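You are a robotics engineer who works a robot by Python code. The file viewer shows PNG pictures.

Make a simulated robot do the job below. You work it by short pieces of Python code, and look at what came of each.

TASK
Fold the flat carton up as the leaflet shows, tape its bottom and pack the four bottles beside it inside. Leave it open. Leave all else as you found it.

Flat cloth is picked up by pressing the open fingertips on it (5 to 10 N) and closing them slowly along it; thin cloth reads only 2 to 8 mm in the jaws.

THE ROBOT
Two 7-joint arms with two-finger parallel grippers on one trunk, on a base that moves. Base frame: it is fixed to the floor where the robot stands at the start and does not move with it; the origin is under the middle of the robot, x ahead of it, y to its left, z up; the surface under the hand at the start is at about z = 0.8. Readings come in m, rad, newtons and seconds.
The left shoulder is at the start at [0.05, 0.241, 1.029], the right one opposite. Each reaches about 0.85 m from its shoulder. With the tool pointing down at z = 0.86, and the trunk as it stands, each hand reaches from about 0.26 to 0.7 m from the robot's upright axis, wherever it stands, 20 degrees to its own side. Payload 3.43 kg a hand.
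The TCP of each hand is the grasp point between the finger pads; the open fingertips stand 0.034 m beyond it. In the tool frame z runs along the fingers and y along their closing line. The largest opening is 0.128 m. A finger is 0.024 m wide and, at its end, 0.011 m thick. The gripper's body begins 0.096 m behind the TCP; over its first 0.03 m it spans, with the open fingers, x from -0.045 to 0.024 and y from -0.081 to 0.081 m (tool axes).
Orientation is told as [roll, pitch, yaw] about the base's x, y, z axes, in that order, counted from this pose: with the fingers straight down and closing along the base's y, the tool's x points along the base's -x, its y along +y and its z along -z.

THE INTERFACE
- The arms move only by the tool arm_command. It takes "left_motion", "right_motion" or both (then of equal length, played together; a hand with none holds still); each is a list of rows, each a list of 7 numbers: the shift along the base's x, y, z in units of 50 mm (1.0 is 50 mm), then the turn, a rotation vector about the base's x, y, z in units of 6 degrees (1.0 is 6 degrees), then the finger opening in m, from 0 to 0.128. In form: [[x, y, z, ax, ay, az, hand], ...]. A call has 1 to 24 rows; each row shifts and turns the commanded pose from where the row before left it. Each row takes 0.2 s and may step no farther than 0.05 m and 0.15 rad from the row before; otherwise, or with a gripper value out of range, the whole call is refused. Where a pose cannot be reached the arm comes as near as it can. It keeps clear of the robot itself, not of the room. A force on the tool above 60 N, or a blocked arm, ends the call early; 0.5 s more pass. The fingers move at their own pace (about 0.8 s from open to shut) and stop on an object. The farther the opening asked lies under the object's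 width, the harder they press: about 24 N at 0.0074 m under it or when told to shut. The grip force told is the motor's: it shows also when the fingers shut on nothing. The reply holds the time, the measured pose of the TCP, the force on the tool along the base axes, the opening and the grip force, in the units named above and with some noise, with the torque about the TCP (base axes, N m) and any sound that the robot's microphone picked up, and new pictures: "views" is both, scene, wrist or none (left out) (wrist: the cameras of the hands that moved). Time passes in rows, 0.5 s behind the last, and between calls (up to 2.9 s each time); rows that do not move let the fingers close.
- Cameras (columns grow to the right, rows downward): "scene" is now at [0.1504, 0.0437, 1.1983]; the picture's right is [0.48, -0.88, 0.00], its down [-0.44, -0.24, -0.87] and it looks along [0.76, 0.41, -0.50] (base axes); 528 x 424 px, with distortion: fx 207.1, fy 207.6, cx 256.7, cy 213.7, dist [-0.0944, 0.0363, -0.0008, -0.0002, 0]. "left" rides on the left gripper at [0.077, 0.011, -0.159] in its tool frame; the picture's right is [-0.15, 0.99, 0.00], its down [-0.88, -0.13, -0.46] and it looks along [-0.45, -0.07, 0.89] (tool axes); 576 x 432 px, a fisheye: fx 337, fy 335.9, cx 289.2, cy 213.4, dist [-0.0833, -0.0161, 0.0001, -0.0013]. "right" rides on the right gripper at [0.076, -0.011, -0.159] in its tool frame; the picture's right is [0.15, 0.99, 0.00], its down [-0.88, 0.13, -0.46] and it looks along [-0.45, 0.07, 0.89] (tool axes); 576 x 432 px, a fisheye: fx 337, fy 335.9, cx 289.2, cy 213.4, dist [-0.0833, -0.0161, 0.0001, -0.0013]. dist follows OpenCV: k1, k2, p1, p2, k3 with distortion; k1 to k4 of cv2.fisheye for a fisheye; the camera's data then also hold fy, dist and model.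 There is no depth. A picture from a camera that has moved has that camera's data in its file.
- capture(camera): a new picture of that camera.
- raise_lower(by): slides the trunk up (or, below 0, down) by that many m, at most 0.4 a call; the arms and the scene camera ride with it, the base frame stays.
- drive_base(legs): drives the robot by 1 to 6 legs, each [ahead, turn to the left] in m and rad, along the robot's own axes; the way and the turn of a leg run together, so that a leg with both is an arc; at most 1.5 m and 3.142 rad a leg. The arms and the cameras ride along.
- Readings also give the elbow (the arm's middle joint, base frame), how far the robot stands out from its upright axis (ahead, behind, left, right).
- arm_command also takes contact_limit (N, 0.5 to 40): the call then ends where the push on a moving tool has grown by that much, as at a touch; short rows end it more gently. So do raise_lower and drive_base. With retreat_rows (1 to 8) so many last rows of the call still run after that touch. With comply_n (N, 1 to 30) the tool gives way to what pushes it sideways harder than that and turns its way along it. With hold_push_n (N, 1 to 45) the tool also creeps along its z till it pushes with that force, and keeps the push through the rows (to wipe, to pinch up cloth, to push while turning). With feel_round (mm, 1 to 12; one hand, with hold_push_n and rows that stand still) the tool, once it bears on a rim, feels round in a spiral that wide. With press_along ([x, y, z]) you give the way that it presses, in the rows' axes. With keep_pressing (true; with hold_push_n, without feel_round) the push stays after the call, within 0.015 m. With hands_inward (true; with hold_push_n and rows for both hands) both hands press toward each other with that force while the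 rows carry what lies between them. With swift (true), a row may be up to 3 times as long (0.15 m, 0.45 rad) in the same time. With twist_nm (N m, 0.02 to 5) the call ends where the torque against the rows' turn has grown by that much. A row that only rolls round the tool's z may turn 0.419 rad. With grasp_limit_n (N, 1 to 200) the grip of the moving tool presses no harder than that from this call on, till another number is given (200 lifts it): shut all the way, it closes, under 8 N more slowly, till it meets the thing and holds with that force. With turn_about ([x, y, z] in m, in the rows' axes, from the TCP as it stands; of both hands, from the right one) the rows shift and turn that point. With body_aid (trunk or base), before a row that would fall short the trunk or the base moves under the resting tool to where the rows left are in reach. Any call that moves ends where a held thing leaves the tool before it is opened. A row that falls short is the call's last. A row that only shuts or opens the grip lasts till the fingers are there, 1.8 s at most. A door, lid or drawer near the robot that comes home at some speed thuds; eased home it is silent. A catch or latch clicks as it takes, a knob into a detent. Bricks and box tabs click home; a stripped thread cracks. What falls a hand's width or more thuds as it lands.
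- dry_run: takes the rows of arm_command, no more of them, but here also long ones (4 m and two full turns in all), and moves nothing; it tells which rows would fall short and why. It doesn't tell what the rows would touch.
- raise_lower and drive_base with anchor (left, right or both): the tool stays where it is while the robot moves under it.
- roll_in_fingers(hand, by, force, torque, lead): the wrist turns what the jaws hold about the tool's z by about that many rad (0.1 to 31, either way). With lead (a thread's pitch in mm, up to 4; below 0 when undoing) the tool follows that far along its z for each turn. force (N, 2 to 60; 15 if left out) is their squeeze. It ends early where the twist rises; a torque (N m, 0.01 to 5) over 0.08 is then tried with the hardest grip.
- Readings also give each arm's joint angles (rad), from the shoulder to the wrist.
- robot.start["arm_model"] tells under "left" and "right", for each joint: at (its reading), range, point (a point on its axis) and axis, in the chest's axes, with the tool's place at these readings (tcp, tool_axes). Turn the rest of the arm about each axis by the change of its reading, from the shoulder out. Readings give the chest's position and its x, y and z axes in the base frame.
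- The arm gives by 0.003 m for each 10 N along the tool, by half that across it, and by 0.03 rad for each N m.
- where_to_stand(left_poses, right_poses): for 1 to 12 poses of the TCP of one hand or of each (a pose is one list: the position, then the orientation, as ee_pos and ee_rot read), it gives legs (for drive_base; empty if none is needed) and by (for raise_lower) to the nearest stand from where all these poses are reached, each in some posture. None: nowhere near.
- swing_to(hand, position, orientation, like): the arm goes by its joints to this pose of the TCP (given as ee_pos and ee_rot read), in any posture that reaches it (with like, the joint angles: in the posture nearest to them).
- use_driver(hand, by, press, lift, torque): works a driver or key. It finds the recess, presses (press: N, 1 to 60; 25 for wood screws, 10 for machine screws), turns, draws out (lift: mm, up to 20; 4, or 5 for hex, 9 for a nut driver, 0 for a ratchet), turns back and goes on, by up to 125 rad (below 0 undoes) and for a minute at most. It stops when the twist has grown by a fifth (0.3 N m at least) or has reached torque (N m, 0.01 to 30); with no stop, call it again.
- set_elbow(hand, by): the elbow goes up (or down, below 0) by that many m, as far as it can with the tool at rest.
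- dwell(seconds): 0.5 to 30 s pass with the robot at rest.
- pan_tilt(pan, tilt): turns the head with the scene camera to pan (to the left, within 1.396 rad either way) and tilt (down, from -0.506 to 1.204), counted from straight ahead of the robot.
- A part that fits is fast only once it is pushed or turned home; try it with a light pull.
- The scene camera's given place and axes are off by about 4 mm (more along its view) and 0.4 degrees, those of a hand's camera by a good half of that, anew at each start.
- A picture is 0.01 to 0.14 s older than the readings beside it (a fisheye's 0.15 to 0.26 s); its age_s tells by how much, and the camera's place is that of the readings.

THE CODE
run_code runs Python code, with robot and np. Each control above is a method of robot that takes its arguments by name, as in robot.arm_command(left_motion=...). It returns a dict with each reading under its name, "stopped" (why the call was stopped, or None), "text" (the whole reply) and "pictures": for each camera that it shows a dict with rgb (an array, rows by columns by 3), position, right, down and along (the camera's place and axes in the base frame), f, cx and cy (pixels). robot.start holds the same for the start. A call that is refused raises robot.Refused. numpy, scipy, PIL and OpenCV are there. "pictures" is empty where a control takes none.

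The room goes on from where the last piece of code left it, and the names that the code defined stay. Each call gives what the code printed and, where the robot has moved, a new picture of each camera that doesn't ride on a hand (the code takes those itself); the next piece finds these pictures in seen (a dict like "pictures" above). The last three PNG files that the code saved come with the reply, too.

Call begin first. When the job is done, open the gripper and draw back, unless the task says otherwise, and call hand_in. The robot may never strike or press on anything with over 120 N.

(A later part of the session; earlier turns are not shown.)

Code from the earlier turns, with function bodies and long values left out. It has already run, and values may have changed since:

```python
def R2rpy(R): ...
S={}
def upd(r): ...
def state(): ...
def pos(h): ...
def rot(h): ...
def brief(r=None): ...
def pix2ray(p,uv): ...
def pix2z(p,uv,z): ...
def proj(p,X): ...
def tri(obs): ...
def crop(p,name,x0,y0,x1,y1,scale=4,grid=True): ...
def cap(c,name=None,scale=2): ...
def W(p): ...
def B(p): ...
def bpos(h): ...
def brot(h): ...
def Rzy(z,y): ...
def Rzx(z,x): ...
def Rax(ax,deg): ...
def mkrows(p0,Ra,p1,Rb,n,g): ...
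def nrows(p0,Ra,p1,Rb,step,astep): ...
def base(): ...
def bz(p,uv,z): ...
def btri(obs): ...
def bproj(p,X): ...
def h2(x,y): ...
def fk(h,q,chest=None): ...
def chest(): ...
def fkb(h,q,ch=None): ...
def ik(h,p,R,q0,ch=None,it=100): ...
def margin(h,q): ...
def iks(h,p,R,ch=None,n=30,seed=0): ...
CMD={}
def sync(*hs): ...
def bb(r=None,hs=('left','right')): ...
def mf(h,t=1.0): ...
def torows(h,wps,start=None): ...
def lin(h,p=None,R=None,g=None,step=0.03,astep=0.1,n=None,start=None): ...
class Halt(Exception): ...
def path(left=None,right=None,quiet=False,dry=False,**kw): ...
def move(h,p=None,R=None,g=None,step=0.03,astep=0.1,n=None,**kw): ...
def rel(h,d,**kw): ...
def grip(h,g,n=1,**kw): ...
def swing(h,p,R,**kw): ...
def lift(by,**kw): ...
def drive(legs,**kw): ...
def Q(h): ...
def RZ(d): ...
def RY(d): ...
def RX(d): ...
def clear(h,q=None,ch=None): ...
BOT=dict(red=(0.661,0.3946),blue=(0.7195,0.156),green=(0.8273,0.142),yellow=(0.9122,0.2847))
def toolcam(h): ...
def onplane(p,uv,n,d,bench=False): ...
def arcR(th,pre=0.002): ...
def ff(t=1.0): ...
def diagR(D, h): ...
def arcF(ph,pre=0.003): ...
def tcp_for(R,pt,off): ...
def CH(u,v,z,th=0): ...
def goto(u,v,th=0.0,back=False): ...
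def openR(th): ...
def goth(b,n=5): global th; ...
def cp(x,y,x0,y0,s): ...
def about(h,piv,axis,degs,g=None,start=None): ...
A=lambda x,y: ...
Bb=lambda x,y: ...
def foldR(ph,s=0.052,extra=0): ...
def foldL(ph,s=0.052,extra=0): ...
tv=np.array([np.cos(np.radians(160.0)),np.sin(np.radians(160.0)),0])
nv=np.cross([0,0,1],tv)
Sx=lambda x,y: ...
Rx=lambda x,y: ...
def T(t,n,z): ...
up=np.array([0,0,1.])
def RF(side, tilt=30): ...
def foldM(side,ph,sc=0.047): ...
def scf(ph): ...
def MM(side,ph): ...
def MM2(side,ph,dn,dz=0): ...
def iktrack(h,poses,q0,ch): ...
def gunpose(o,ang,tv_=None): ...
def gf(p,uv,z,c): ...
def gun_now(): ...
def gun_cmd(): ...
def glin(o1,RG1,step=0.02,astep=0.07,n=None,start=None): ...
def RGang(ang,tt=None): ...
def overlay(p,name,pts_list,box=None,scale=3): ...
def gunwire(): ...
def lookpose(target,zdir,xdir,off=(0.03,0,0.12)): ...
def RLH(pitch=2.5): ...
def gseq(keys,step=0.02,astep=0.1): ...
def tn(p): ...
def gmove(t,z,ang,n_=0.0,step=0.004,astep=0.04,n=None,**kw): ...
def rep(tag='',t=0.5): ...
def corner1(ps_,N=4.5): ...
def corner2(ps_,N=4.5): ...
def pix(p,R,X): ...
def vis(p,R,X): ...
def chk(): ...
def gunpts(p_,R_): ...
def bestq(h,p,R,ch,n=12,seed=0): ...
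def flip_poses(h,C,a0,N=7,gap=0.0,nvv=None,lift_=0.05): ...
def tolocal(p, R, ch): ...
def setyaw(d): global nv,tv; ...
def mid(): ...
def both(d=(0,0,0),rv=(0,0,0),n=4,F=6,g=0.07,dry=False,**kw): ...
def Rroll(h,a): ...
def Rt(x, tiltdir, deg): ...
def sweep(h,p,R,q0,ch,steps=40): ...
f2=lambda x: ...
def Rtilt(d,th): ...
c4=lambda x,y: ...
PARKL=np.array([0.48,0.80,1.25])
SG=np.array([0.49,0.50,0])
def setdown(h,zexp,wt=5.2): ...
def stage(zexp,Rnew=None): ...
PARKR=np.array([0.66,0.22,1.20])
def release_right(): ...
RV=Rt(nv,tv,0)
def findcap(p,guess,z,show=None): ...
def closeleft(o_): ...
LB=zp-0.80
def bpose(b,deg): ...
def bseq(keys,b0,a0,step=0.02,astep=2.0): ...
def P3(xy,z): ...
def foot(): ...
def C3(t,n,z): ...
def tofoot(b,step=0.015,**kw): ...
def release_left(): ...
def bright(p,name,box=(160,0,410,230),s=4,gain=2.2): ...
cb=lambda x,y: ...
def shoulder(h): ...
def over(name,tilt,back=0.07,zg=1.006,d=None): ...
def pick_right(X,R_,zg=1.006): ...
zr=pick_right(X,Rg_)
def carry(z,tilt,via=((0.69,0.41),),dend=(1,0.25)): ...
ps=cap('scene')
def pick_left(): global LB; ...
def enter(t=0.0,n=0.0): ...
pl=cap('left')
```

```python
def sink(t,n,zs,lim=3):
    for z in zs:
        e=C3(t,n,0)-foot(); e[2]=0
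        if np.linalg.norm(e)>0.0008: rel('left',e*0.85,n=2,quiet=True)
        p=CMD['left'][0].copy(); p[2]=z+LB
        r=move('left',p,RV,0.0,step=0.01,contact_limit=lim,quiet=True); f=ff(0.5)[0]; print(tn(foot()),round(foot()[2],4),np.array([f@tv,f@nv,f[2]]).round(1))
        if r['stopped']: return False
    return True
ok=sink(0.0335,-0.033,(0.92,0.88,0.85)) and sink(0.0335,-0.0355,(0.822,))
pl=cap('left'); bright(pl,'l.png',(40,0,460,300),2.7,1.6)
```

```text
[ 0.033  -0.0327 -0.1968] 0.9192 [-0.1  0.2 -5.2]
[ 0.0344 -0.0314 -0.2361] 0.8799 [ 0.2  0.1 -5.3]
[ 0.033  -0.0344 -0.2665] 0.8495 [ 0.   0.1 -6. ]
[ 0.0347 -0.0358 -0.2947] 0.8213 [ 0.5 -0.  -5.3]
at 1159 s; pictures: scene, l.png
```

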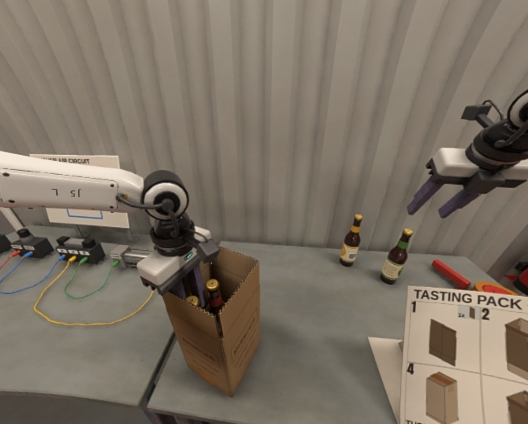

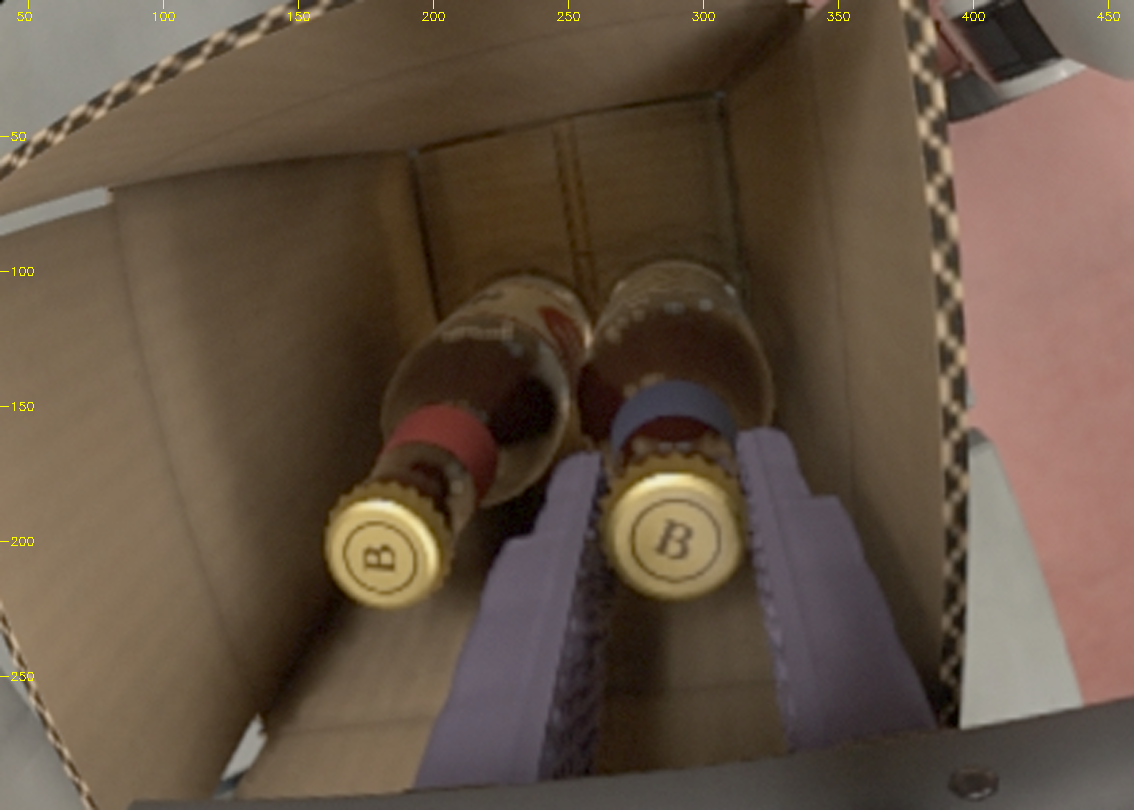

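```python
rel('left',-tv*0.0015,n=1,quiet=True)
setdown('left',0.808+LB); print(tn(foot()),foot())
pl=release_left(); bright(pl,'l.png',gain=1.6)
```

```text
down [0.4639 0.742  1.0315] [0.28 0.58 1.93]
[ 0.0327 -0.0353 -0.3083] [0.4635 0.7429 0.8077]
L p [0.4638 0.7422 1.0316] z [-0.  0. -1.] x [-0.34 -0.94 -0.  ] F [-0.  -0.2  0.2] T [-0.03  0.02  0.01] w 0.0363 gf 0.0
L p [0.4937 0.7407 1.1903] z [-0.  0. -1.] x [-0.35 -0.94 -0.  ] F [ 0.3 -0.5 -0.3] T [-0.    0.04 -0.02] w 0.0904 gf 0.0
at 1174 s; pictures: scene, l.png
```

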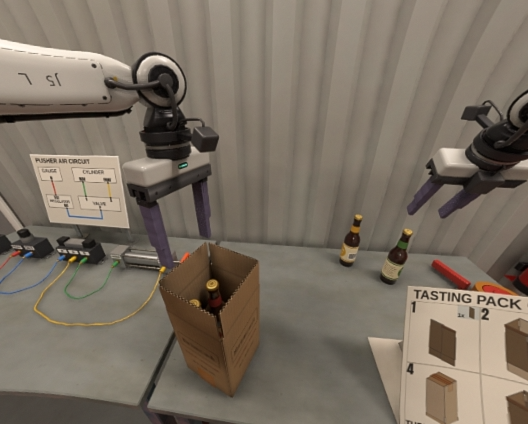

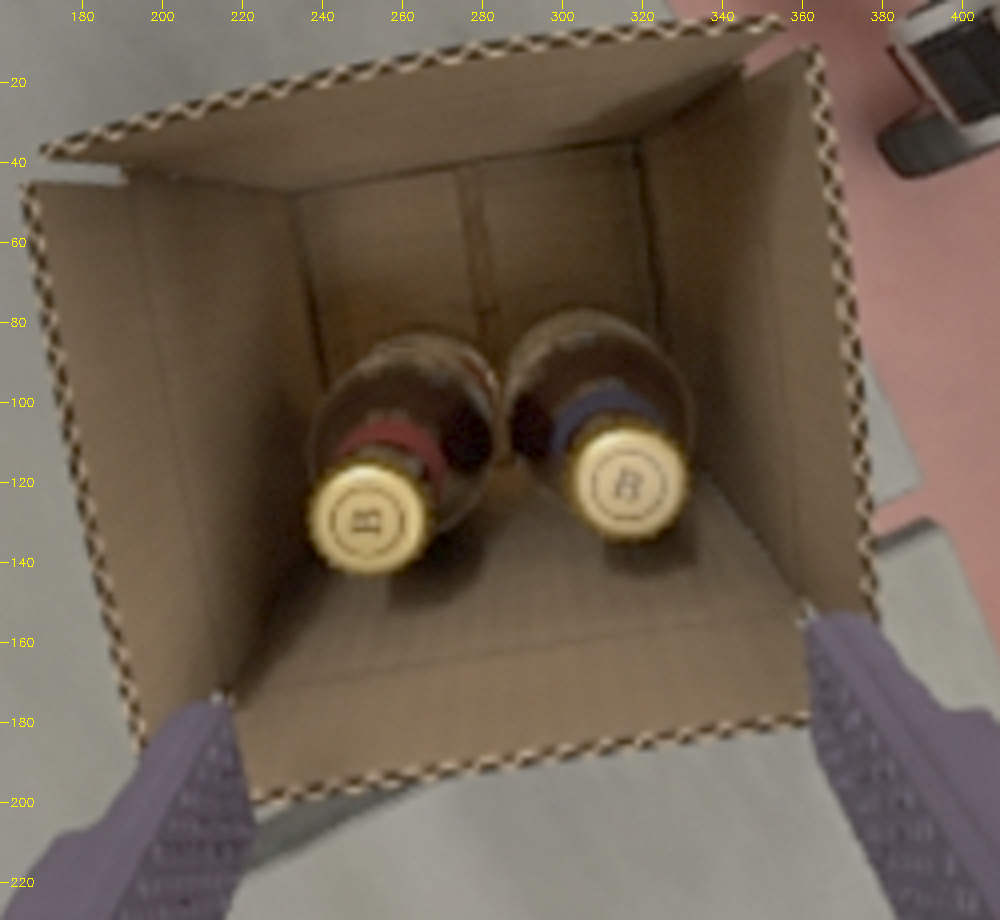

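```python
print('caps',[tn(np.ravel(bz(pl,cb(x,y),1.033)))[:2] for x,y in((366,521),(629,485))],[tn(np.ravel(bz(pl,cb(x,y),0.809)))[:2] for x,y in((293,193),(644,137))])
move('left',PARKL,RV,0.055,quiet=True)
w_,Rg_,ok=over('green',38)
if ok:
    path(right=w_); robot.dwell(seconds=0.5); print(clear('right')); pr=cap('right','r.png'); X=findcap(pr,BOT['green'],1.024)
```

```text
caps [array([-0.0301, -0.0327]), array([ 0.0333, -0.0333])] [array([-0.0685,  0.0653]), array([0.072 , 0.0667])]
every row is in reach
[ 1.62  0.78 -1.85  0.83 -1.72  0.82  0.57] 5.34787624011573e-05 {'leaf': 0.098, 'green': 0.029, 'yellow': 0.119, 'tab': 0.235}
R p [0.7802 0.147  1.06  ] z [ 0.59 -0.16 -0.79] x [ 0.76 -0.2   0.62] F [ 0.4  0.5 -0.1] T [ 0.03 -0.01  0.01] w 0.0605 gf 0.0
{'leaf': 0.133, 'green': 0.099, 'yellow': 0.178, 'tab': 0.29}
cap px [289.2 154.8] r 20.9 exp 21.7 [0.8211 0.1379 1.021 ]
at 1179 s; pictures: scene, r.png
```

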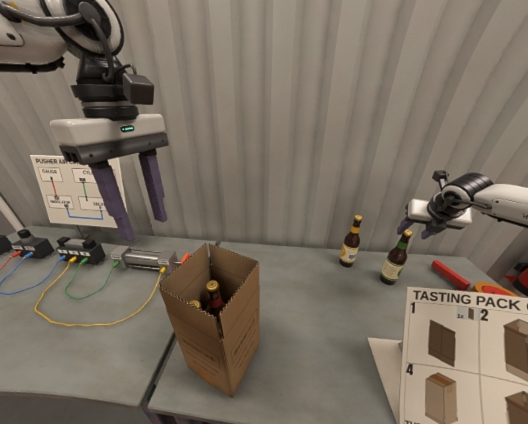

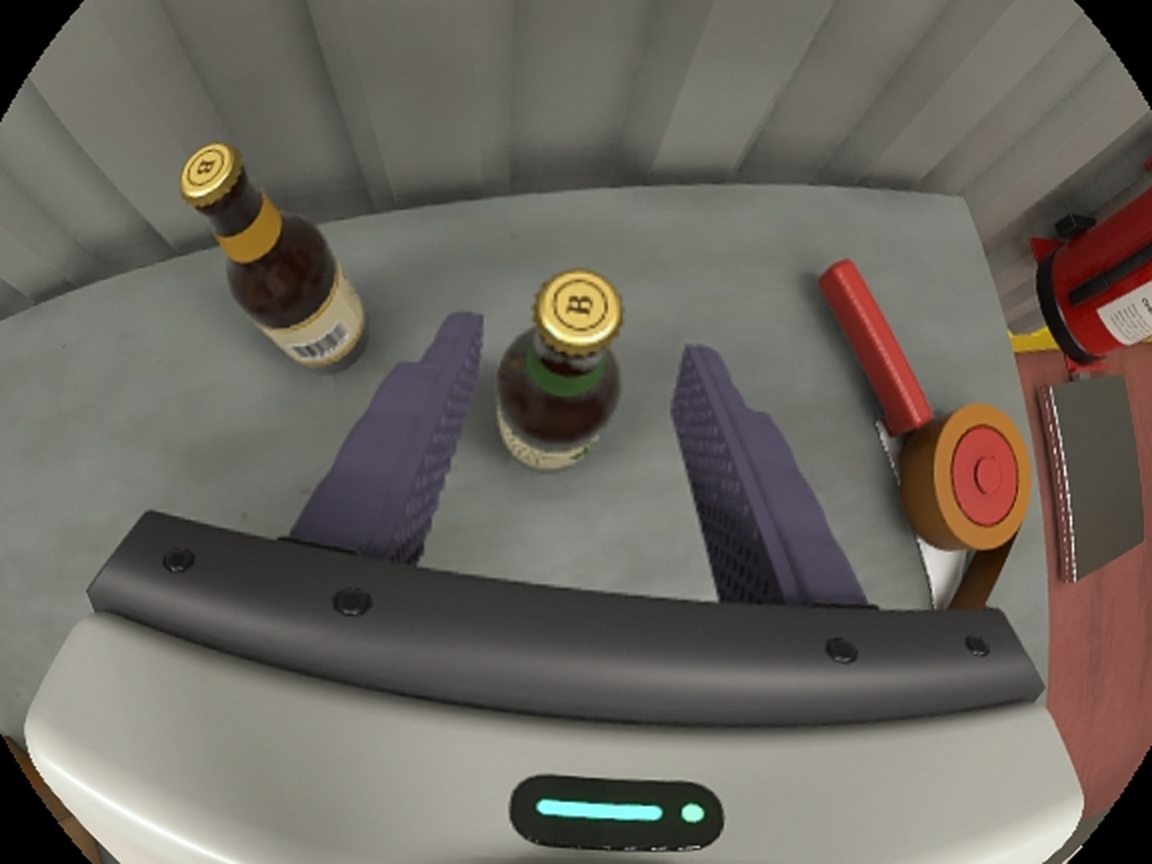

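```python
BOT['yellow']=tuple(np.ravel(bz(pr,h2(208,171),1.024))[:2]); print(BOT)
zr=pick_right(X,Rg_,zg=1.008); pr=cap('right','r.png'); del BOT['green']
SG=np.array([0.51,0.51,0])
carry(zr,38,via=((0.74,0.17),(0.69,0.41)),dend=(1,0.7))
ps=cap('scene'); crop(ps,'s.png',200,200,400,400,5)
```

```text
{'green': (0.8232, 0.1358), 'yellow': (np.float64(0.9055781666854225), np.float64(0.2797684962049913))}
cap px [291.6 194.6] r 29.4 exp 30.1 [0.822  0.1376 1.021 ]
off [ 0.0104 -0.0008 -0.0072] {'leaf': 0.099, 'green': 0.034, 'yellow': 0.125, 'tab': 0.237}
R p [0.8189 0.1371 1.0073] z [ 0.6  -0.16 -0.79] x [ 0.76 -0.2   0.62] F [-0.2 -0.4 -0.1] T [-0.04  0.01  0.02] w 0.0315 gf 22.4
(array([0.01, 0.27, 0.37]), array([-0.16,  0.  ,  0.15]))
R p [0.8188 0.138  1.0319] z [ 0.59 -0.16 -0.79] x [ 0.76 -0.2   0.62] F [-0.4  0.  -5.3] T [0.01 0.06 0.  ] w 0.0315 gf 22.2
(array([0.25, 0.01, 0.13]), array([-0.11,  0.18, -5.4 ]))
min clear 0.06
every row is in reach
R p [0.5069 0.5102 1.0325] z [ 0.5   0.35 -0.79] x [0.64 0.45 0.62] F [ 0.4  0.1 -5.9] T [-0.02 -0.02  0.01] w 0.0315 gf 23.2
{'leaf': 0.105, 'yellow': 0.408, 'tab': 0.263} [ 1.82  0.83 -1.87  2.32 -2.14  1.06  1.2 ]
down [0.5057 0.5101 1.0089] [ 0.54  0.09 -1.14]
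at 1203 s; pictures: scene, r0.png, r.png, s.png
```

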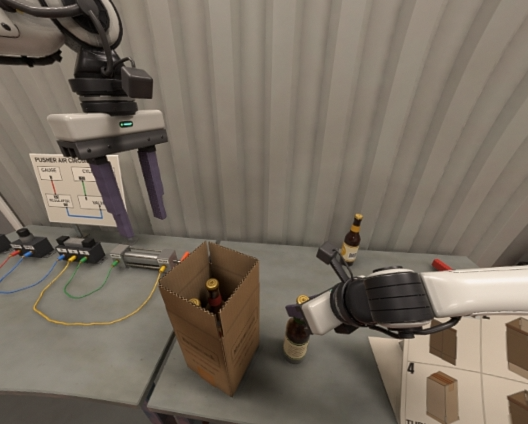

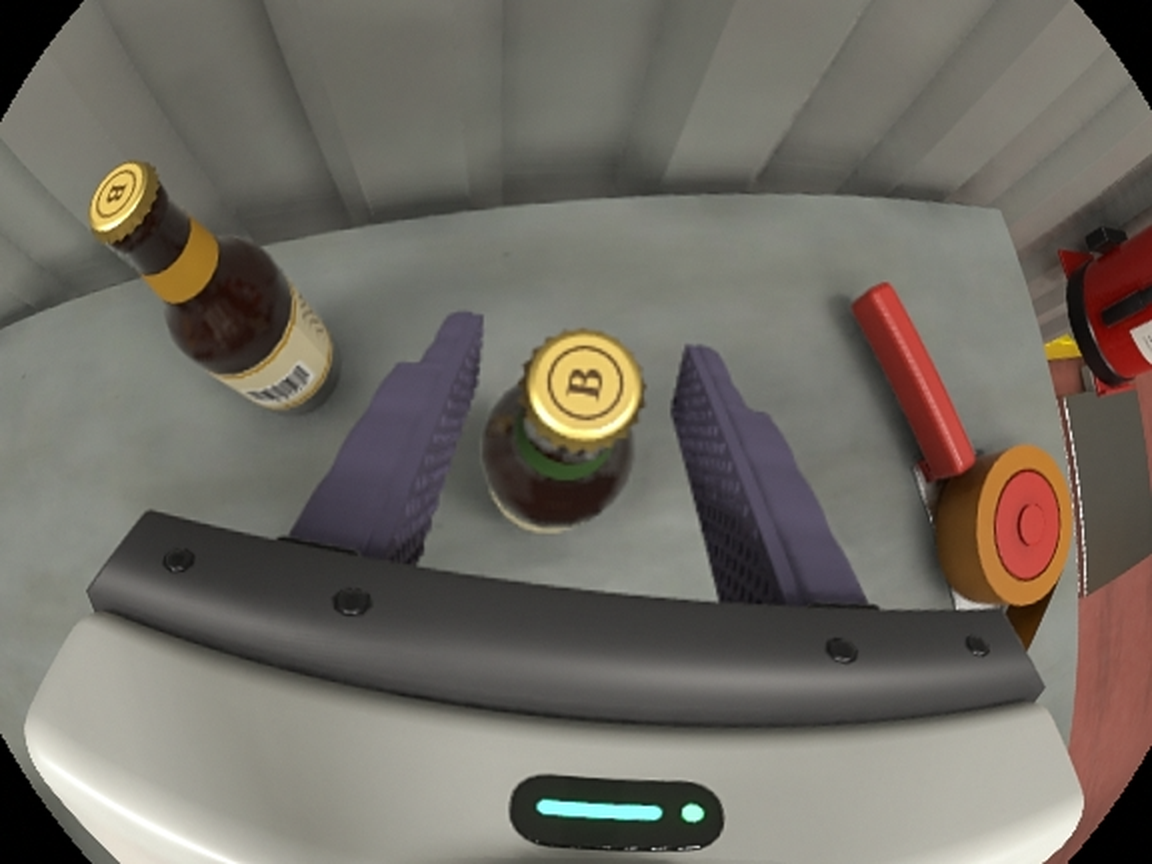

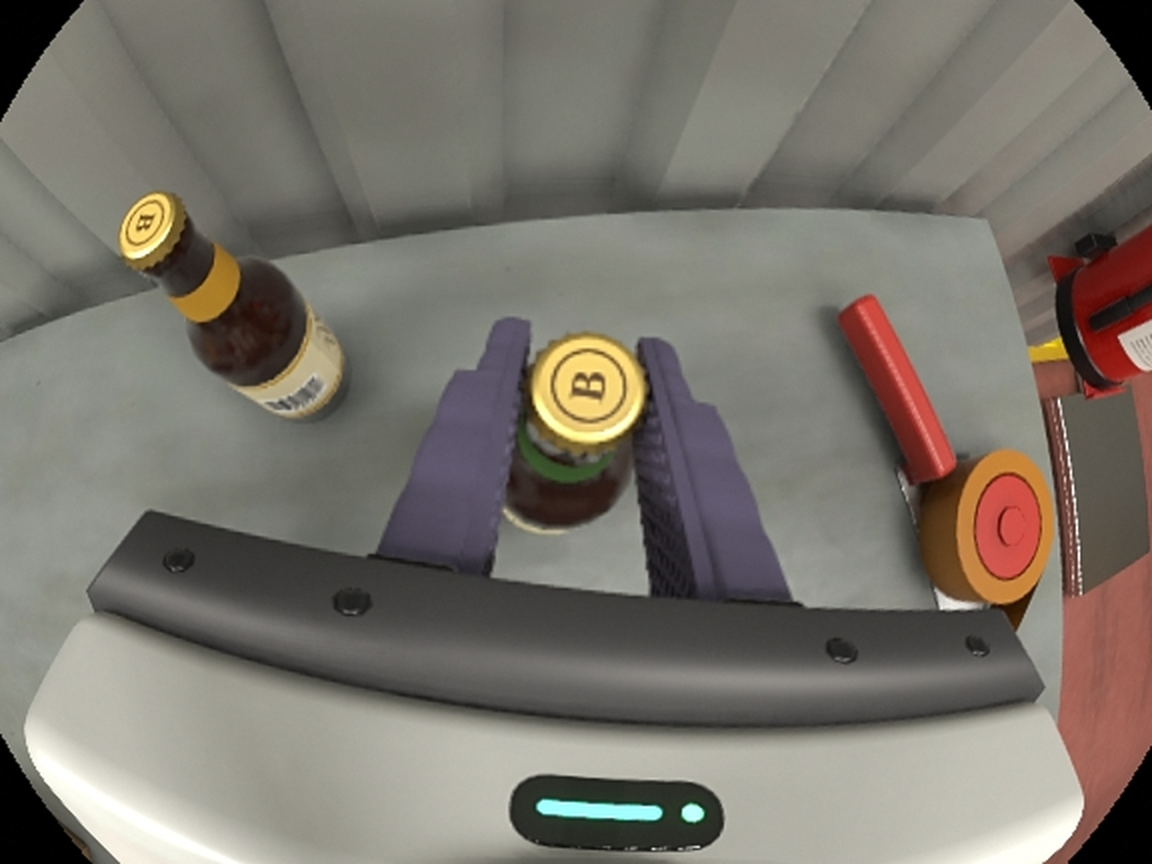

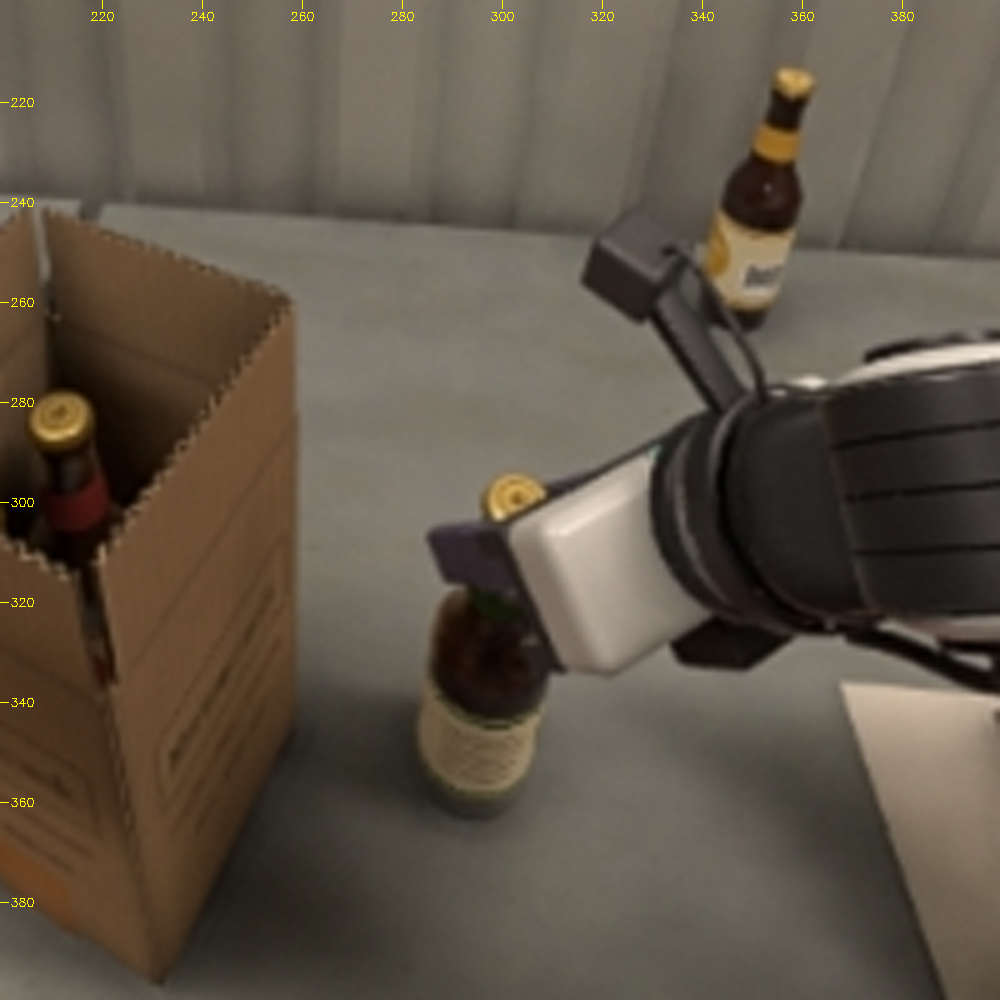

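```python
def release_right():
    grip('right',0.04,4,quiet=True); grip('right',0.06,2,quiet=True)
    p_,R_=CMD['right']
    w=lin('right',p_+np.array([0,0,0.04]),step=0.01); w+=lin('right',p_+np.array([0.02,-0.01,0.12]),step=0.02,start=w[-1][:2])
    w+=lin('right',PARKR,Rtilt([1,-0.1],30),0.06,start=w[-1][:2])
    if 'every row' not in path(right=w,dry=True)['text']: raise Halt('dry')
    path(right=w)
rel('right',(0,0,-0.0006),n=1,quiet=True); release_right()
pick_left()
```

```text
every row is in reach
R p [0.6566 0.2195 1.2002] z [ 0.49 -0.05 -0.87] x [ 0.86 -0.08  0.5 ] F [-0.  -0.2 -0.2] T [0.   0.04 0.02] w 0.0601 gf 0.1
cap px [288.3 165.3] r 18.2 exp 20.4 [0.5054 0.5129 1.021 ]
cap px [279.4 203.3] r 23.1 exp 27.5 [0.5066 0.5123 1.021 ]
[-0.0002 -0.006   0.004 ]
L p [0.5073 0.5103 1.0256] z [-0.01  0.01 -1.  ] x [-0.35 -0.94 -0.  ] F [ 0.4  0.4 -0.2] T [ 0.01 -0.02  0.02] w 0.0308 gf 22.2
(array([ 0.18, -0.57, -0.06]), array([-0.21,  0.3 , -0.02]))
L p [0.5094 0.5131 1.0557] z [-0.01  0.01 -1.  ] x [-0.35 -0.94 -0.  ] F [-0.9  0.4 -5.3] T [0.01 0.03 0.02] w 0.0308 gf 23.1
(array([ 0.04, -0.01, -5.52]), array([ 0.09, -0.09, -0.26]))
LB 0.22560000000000002
cap px [291.2 202.8] r 22.8 exp 27.3 [0.5064 0.5131 1.0506]
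held cap [0.0013 0.0028 0.0046]
at 1225 s; pictures: scene, l0.png, l.png
```

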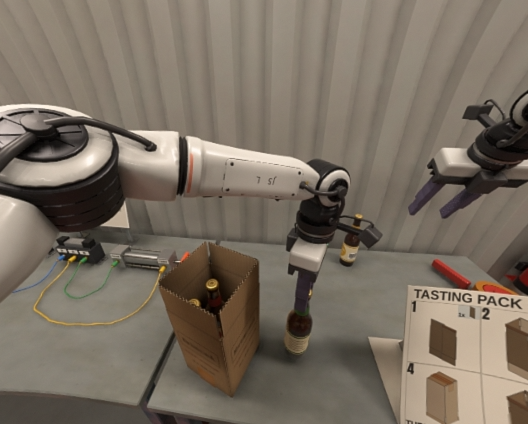

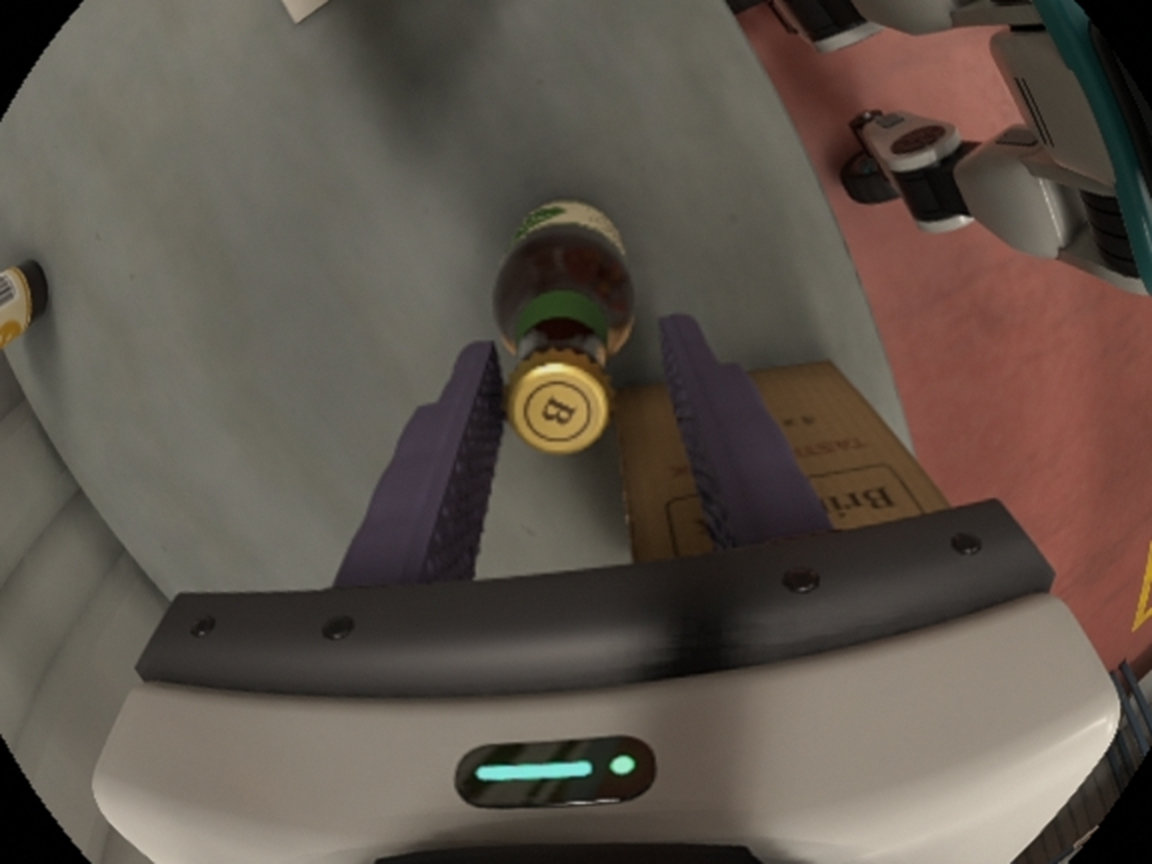

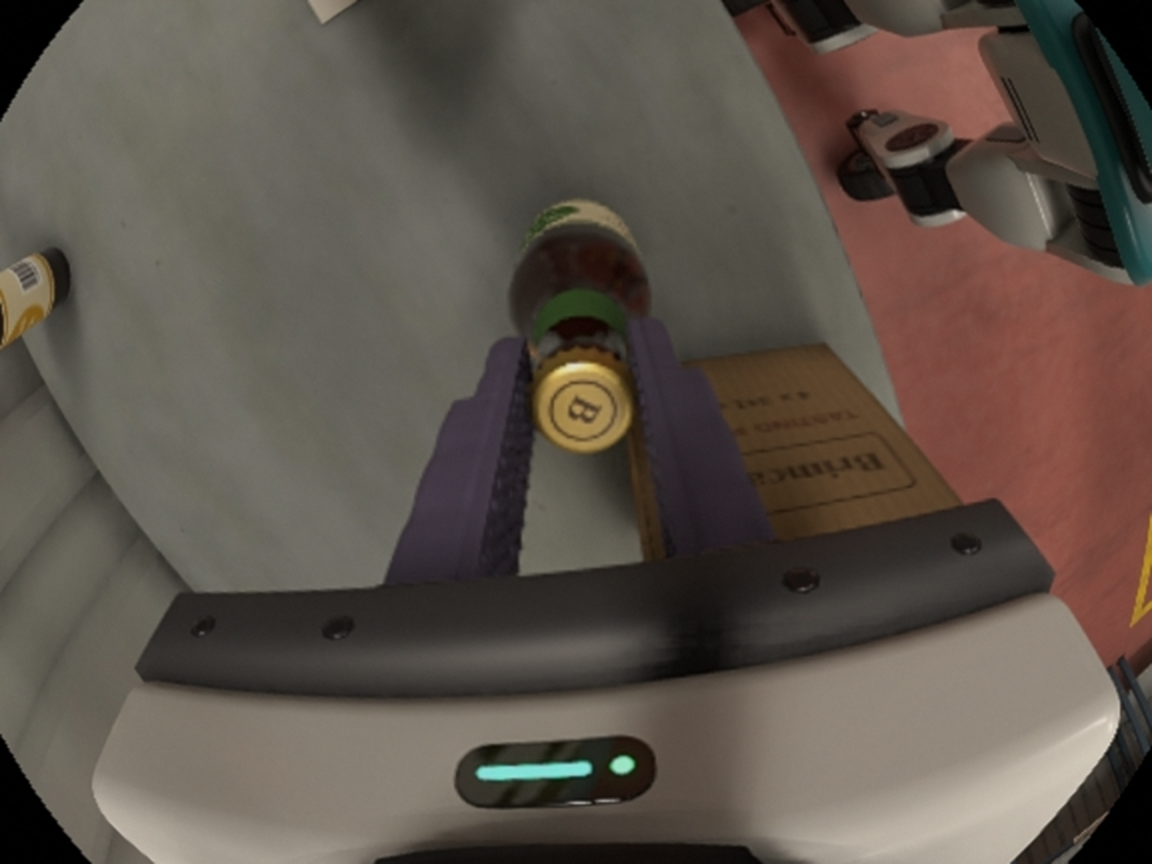

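```python
enter(0.0,0.005)
tofoot(C3(-0.029,0.029,1.045),step=0.008,quiet=True)
ok=sink(-0.031,0.031,(1.0,0.95))
pl=cap('left'); bright(pl,'l.png',(180,40,460,300),4,1.6)
```

```text
every row is in reach
[0.494  0.5397 1.1405] 0.0308 [ 2.51 -0.   -1.69  1.04 -0.81  1.77 -0.92]
L p [0.4759 0.696  1.2865] z [ 0.  0. -1.] x [-0.34 -0.94 -0.  ] F [-0.5  0.3 -4.7] T [-0.01 -0.04  0.02] w 0.0308 gf 22.9
foot [ 0.0048  0.0043 -0.0551]
[-0.0306  0.0303 -0.1139] 1.0021 [-0.  -0.5 -5.1]
[-0.0309  0.0307 -0.1668] 0.9492 [-0.2 -0.2 -5.3]
at 1242 s; pictures: scene, l.png
```

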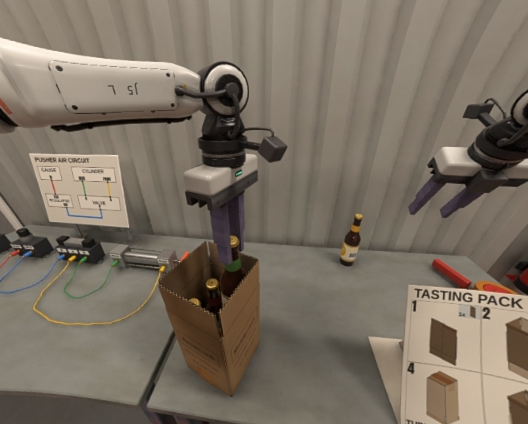

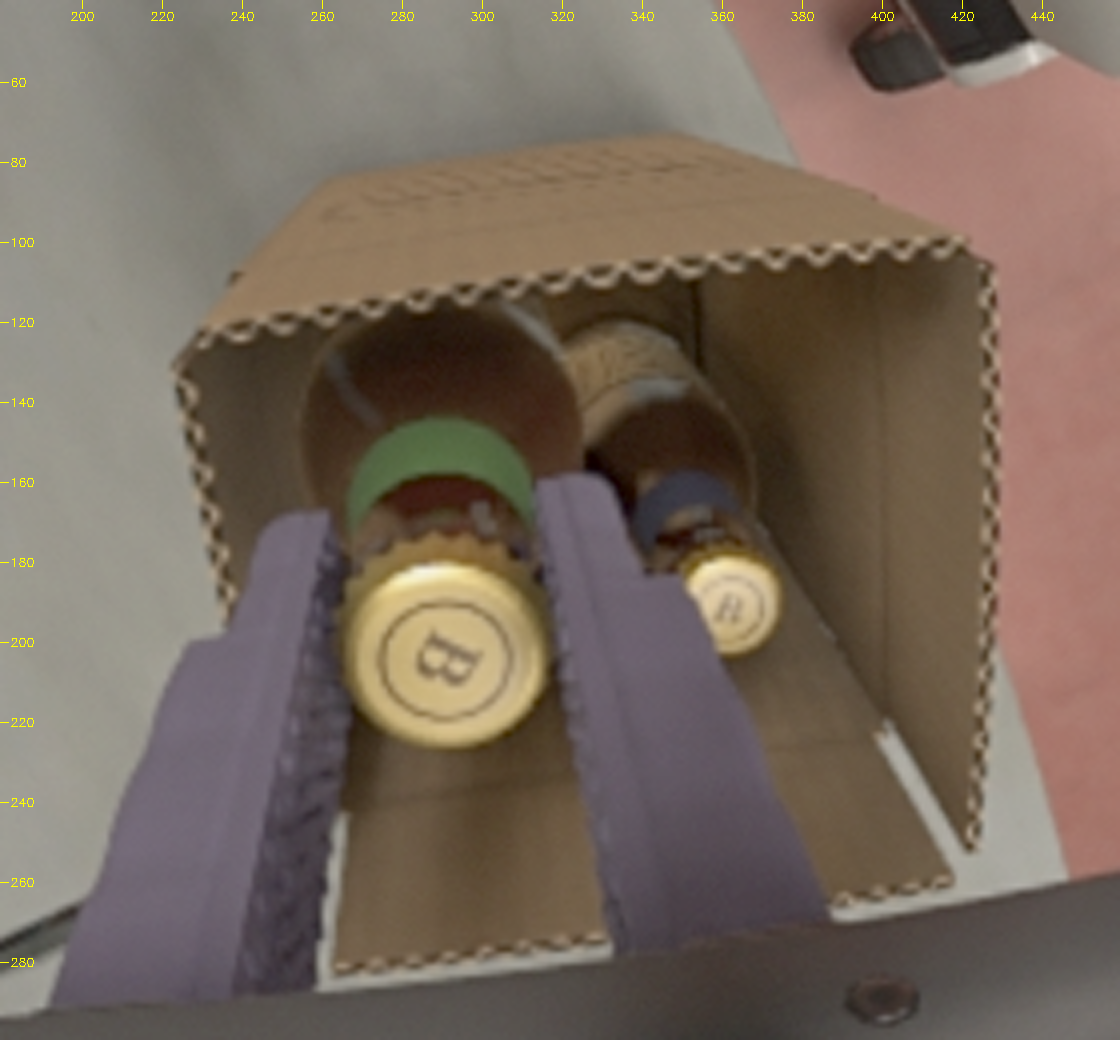

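```python
ok=sink(-0.032,0.0315,(0.92,0.885,0.85)) and sink(-0.033,0.0315,(0.822,))
if ok:
    setdown('left',0.808+LB); print(tn(foot()),foot())
    if foot()[2]<0.812: pl=release_left(); bright(pl,'l.png',gain=1.6)
```

```text
[-0.0326  0.0324 -0.1962] 0.9198 [-0.2 -0.1 -5.2]
[-0.0304  0.0305 -0.2311] 0.8849 [-0.1 -0.1 -5.1]
[-0.0343  0.0286 -0.2667] 0.8493 [ 0.1  0.2 -5.6]
[-0.0324  0.0334 -0.2933] 0.8227 [ 0.3  0.  -5.7]
down [0.5007 0.6569 1.0325] [0.91 0.7  2.  ]
[-0.0323  0.0326 -0.3091] [0.5014 0.6569 0.8069]
L p [0.5007 0.6571 1.0326] z [ 0. -0. -1.] x [-0.34 -0.94 -0.  ] F [-0.2  0.7  0. ] T [ 0.01  0.04 -0.05] w 0.0353 gf 0.1
L p [0.4946 0.7418 1.1877] z [ 0.  0. -1.] x [-0.34 -0.94 -0.  ] F [-1.   0.3 -0.6] T [ 0.04 -0.02 -0.01] w 0.0904 gf 0.0
at 1269 s; pictures: scene, l.png
```

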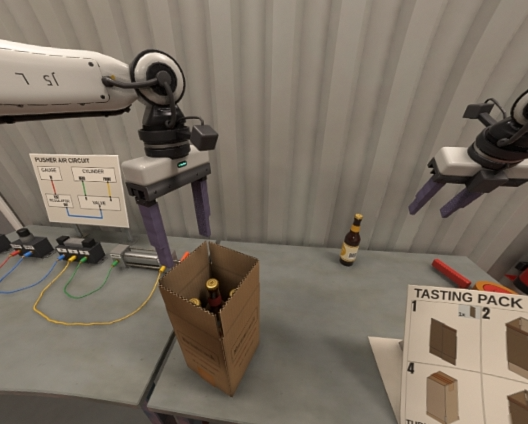

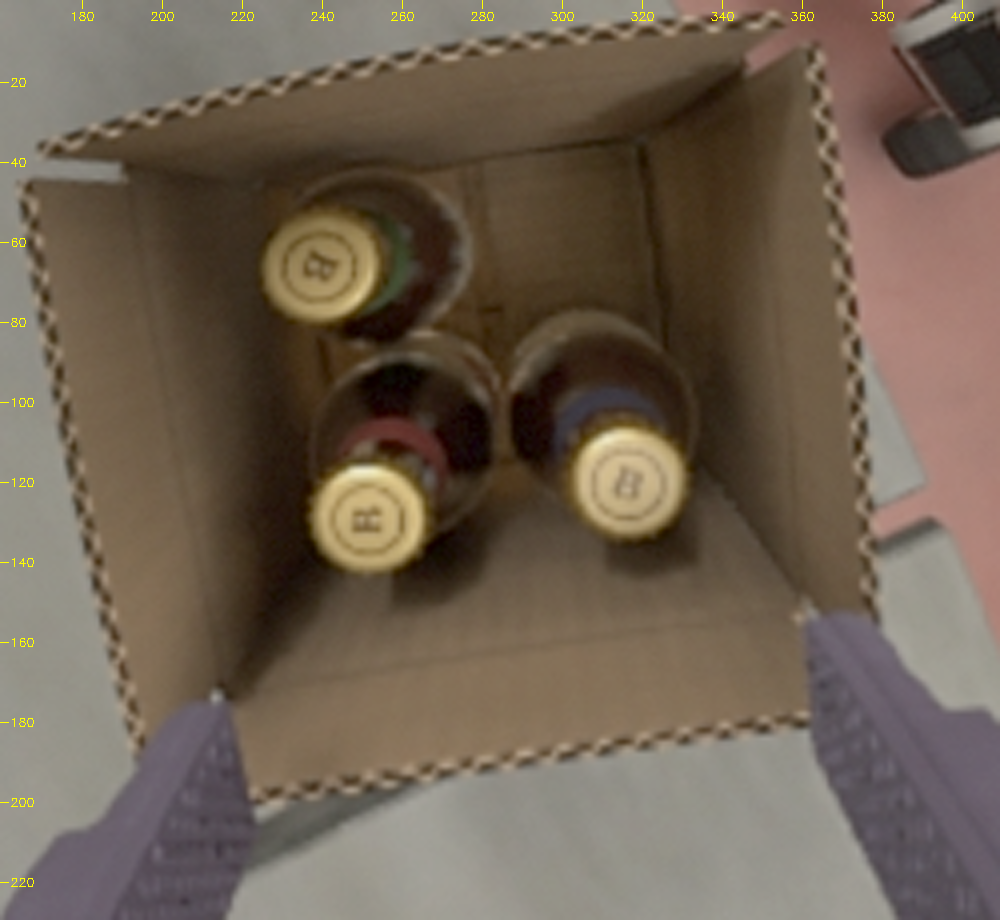

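```python
print('caps',[tn(np.ravel(bz(pl,cb(x,y),1.033)))[:2] for x,y in((367,520),(629,484),(319,267))],[tn(np.ravel(bz(pl,cb(x,y),0.809)))[:2] for x,y in((646,136),)])
move('left',PARKL,RV,0.055,quiet=True)
w_,Rg_,ok=over('yellow',53,zg=1.009)
if ok:
    path(right=w_); robot.dwell(seconds=0.5); print(clear('right'),Q('right').round(2)); pr=cap('right','r.png'); X=findcap(pr,BOT['yellow'],1.024)
```

```text
caps [array([-0.0312, -0.0352]), array([ 0.0322, -0.0357]), array([-0.0317,  0.0292])] [array([0.0704, 0.0637])]
every row is in reach
[ 1.51  0.46 -1.79  0.59 -1.87  0.53  0.6 ] 2.4860865892325488e-05 {'leaf': 0.067, 'yellow': 0.033, 'tab': 0.219}
R p [0.8469 0.2816 1.0525] z [ 0.8  -0.04 -0.6 ] x [ 0.6  -0.03  0.8 ] F [0.5 0.5 0.4] T [0.02 0.06 0.02] w 0.0601 gf 0.2
{'leaf': 0.099, 'yellow': 0.105, 'tab': 0.263} [ 1.64  0.74 -1.81  1.16 -2.18  0.73  0.98]
cap px [290.7 149. ] r 18.9 exp 21.0 [0.9085 0.2792 1.021 ]
at 1273 s; pictures: scene, r.png
```

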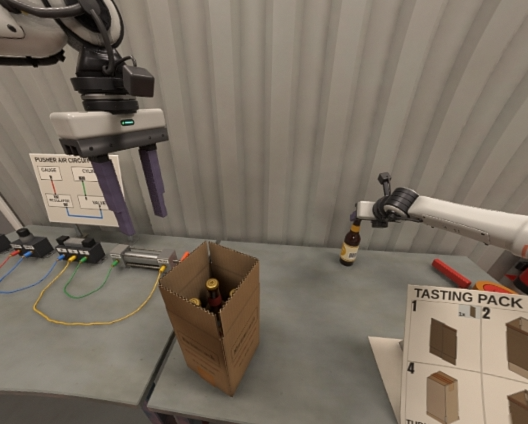

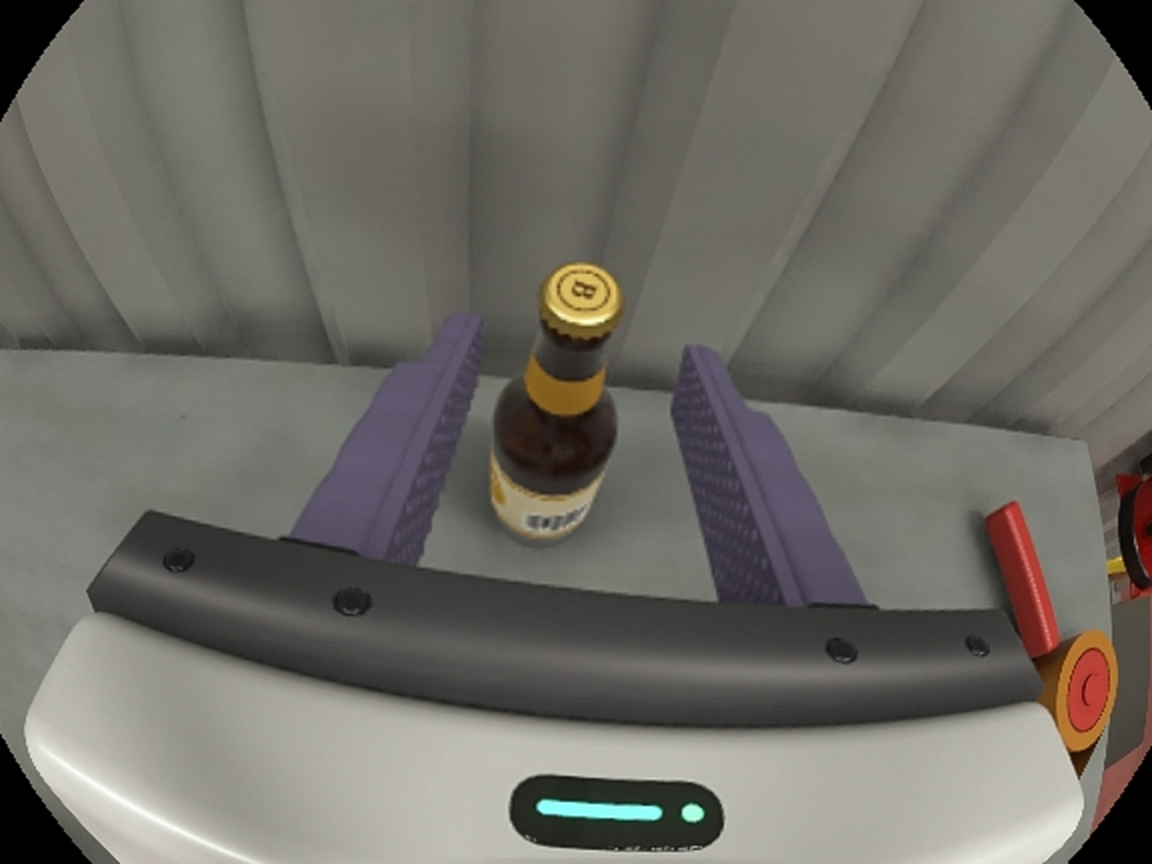

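```python
X=np.array([0.9055,0.2793,1.024])
zr=pick_right(X,Rg_,zg=1.011); pr=cap('right','r.png'); del BOT['yellow']
SG=np.array([0.54,0.515,0])
w_=lin('left',SG+[0,0.02,1.2],RV,0.055); w_+=lin('left',SG+[0,0,1.02],RV,0.055,start=w_[-1][:2]); w_+=bseq([(P3(SG+[-0.01,0.02,0],1.0),2),(P3(SG+[-0.01,0.03,0],1.14),12)],P3(SG,0.80),0)
path(left=w_,dry=True)
```

```text
cap px [292.6 191. ] r 26.7 exp 29.2 [0.9066 0.2796 1.021 ]
off [ 0.0096  0.0008 -0.0026] {'leaf': 0.068, 'yellow': 0.036, 'tab': 0.222}
R p [0.9016 0.2768 1.0121] z [ 0.8  -0.04 -0.6 ] x [ 0.6  -0.03  0.8 ] F [ 0.1  0.6 -0.8] T [0.04 0.   0.  ] w 0.0297 gf 24.2
(array([ 0.44, -0.13, -0.19]), array([-0.25,  1.28,  0.56]))
R p [0.9032 0.2789 1.0353] z [ 0.8  -0.05 -0.6 ] x [ 0.6  -0.03  0.8 ] F [ 0.1 -0.1 -5.6] T [ 0.   -0.01  0.01] w 0.0297 gf 23.6
(array([ 0.04,  0.06, -0.04]), array([ 0.23,  0.12, -5.52]))
every row is in reach
at 1283 s; pictures: scene, r0.png, r.png
```

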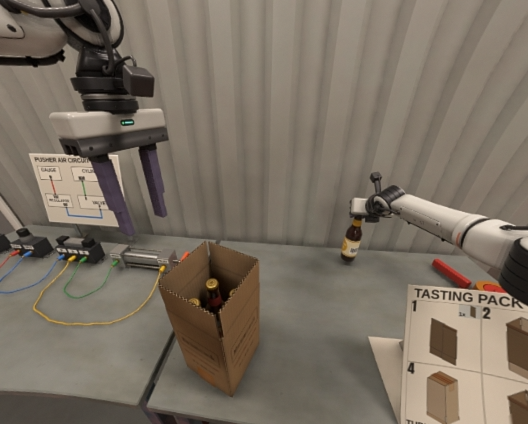

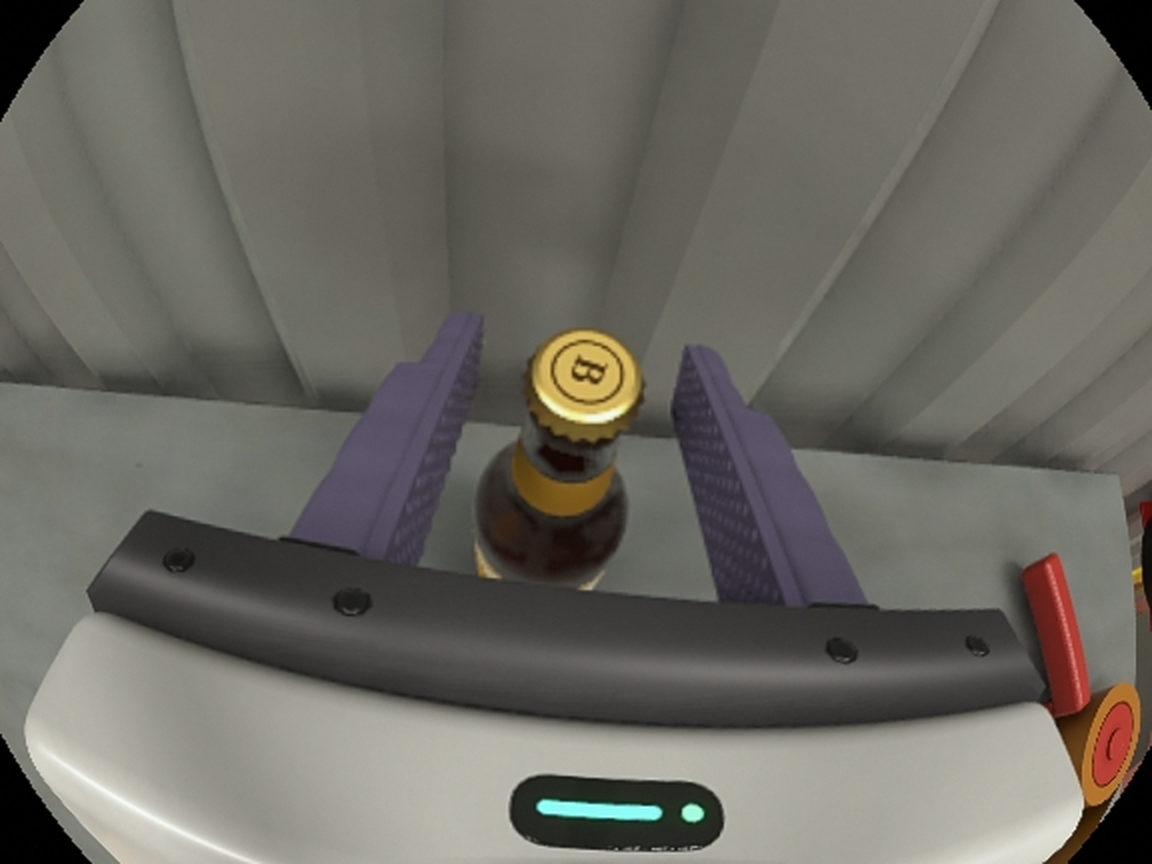

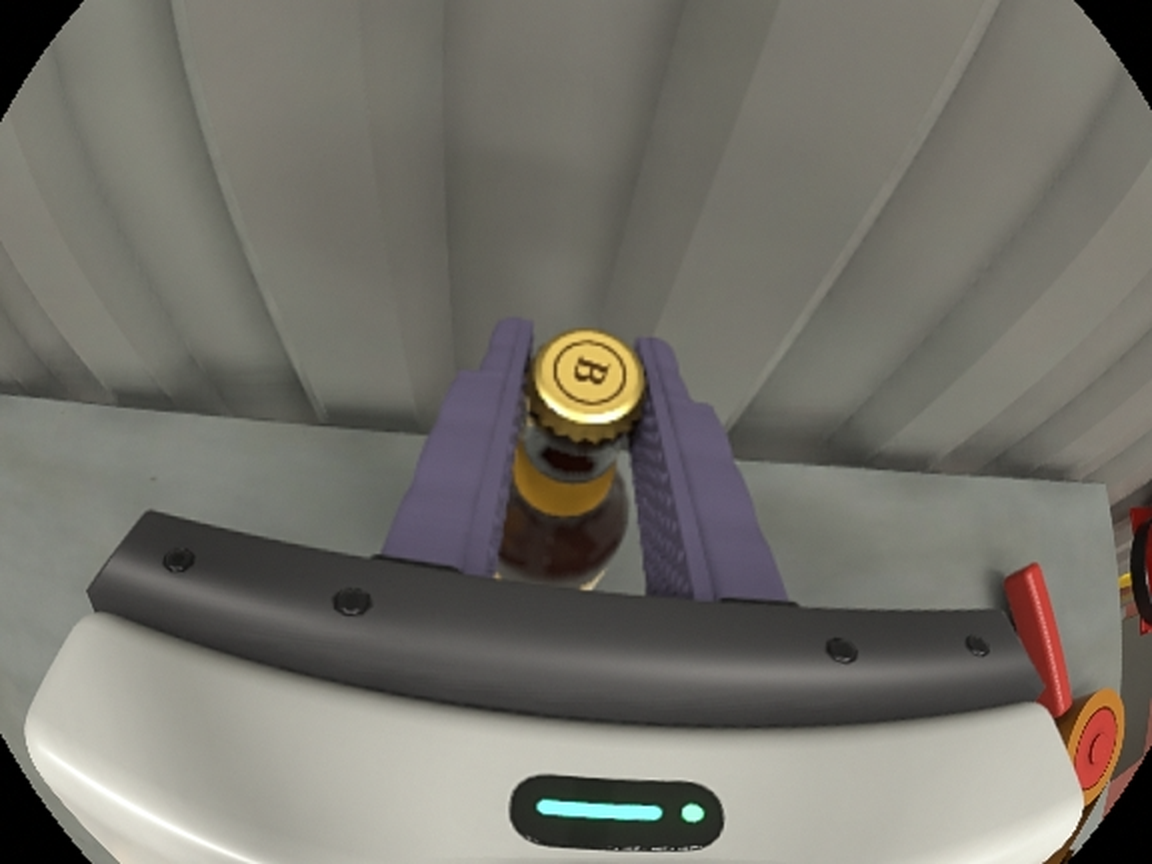

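```python
carry(zr,53,via=((0.82,0.37),(0.69,0.47)),dend=(1,0.8))
pr=cap('right','r.png'); ps=cap('scene'); crop(ps,'s.png',200,200,400,400,5)
```

```text
min clear 0.071
every row is in reach
R p [0.5361 0.5138 1.0352] z [ 0.62  0.5  -0.6 ] x [0.47 0.38 0.8 ] F [-1.5 -0.6 -5.1] T [-0.01 -0.01  0.  ] w 0.0297 gf 23.7
{'leaf': 0.084, 'tab': 0.247} [ 1.66  0.95 -1.87  2.33 -2.58  0.87  1.26]
down [0.5374 0.5135 1.0114] [-0.98  0.94  1.03]
at 1297 s; pictures: scene, r.png, s.png
```

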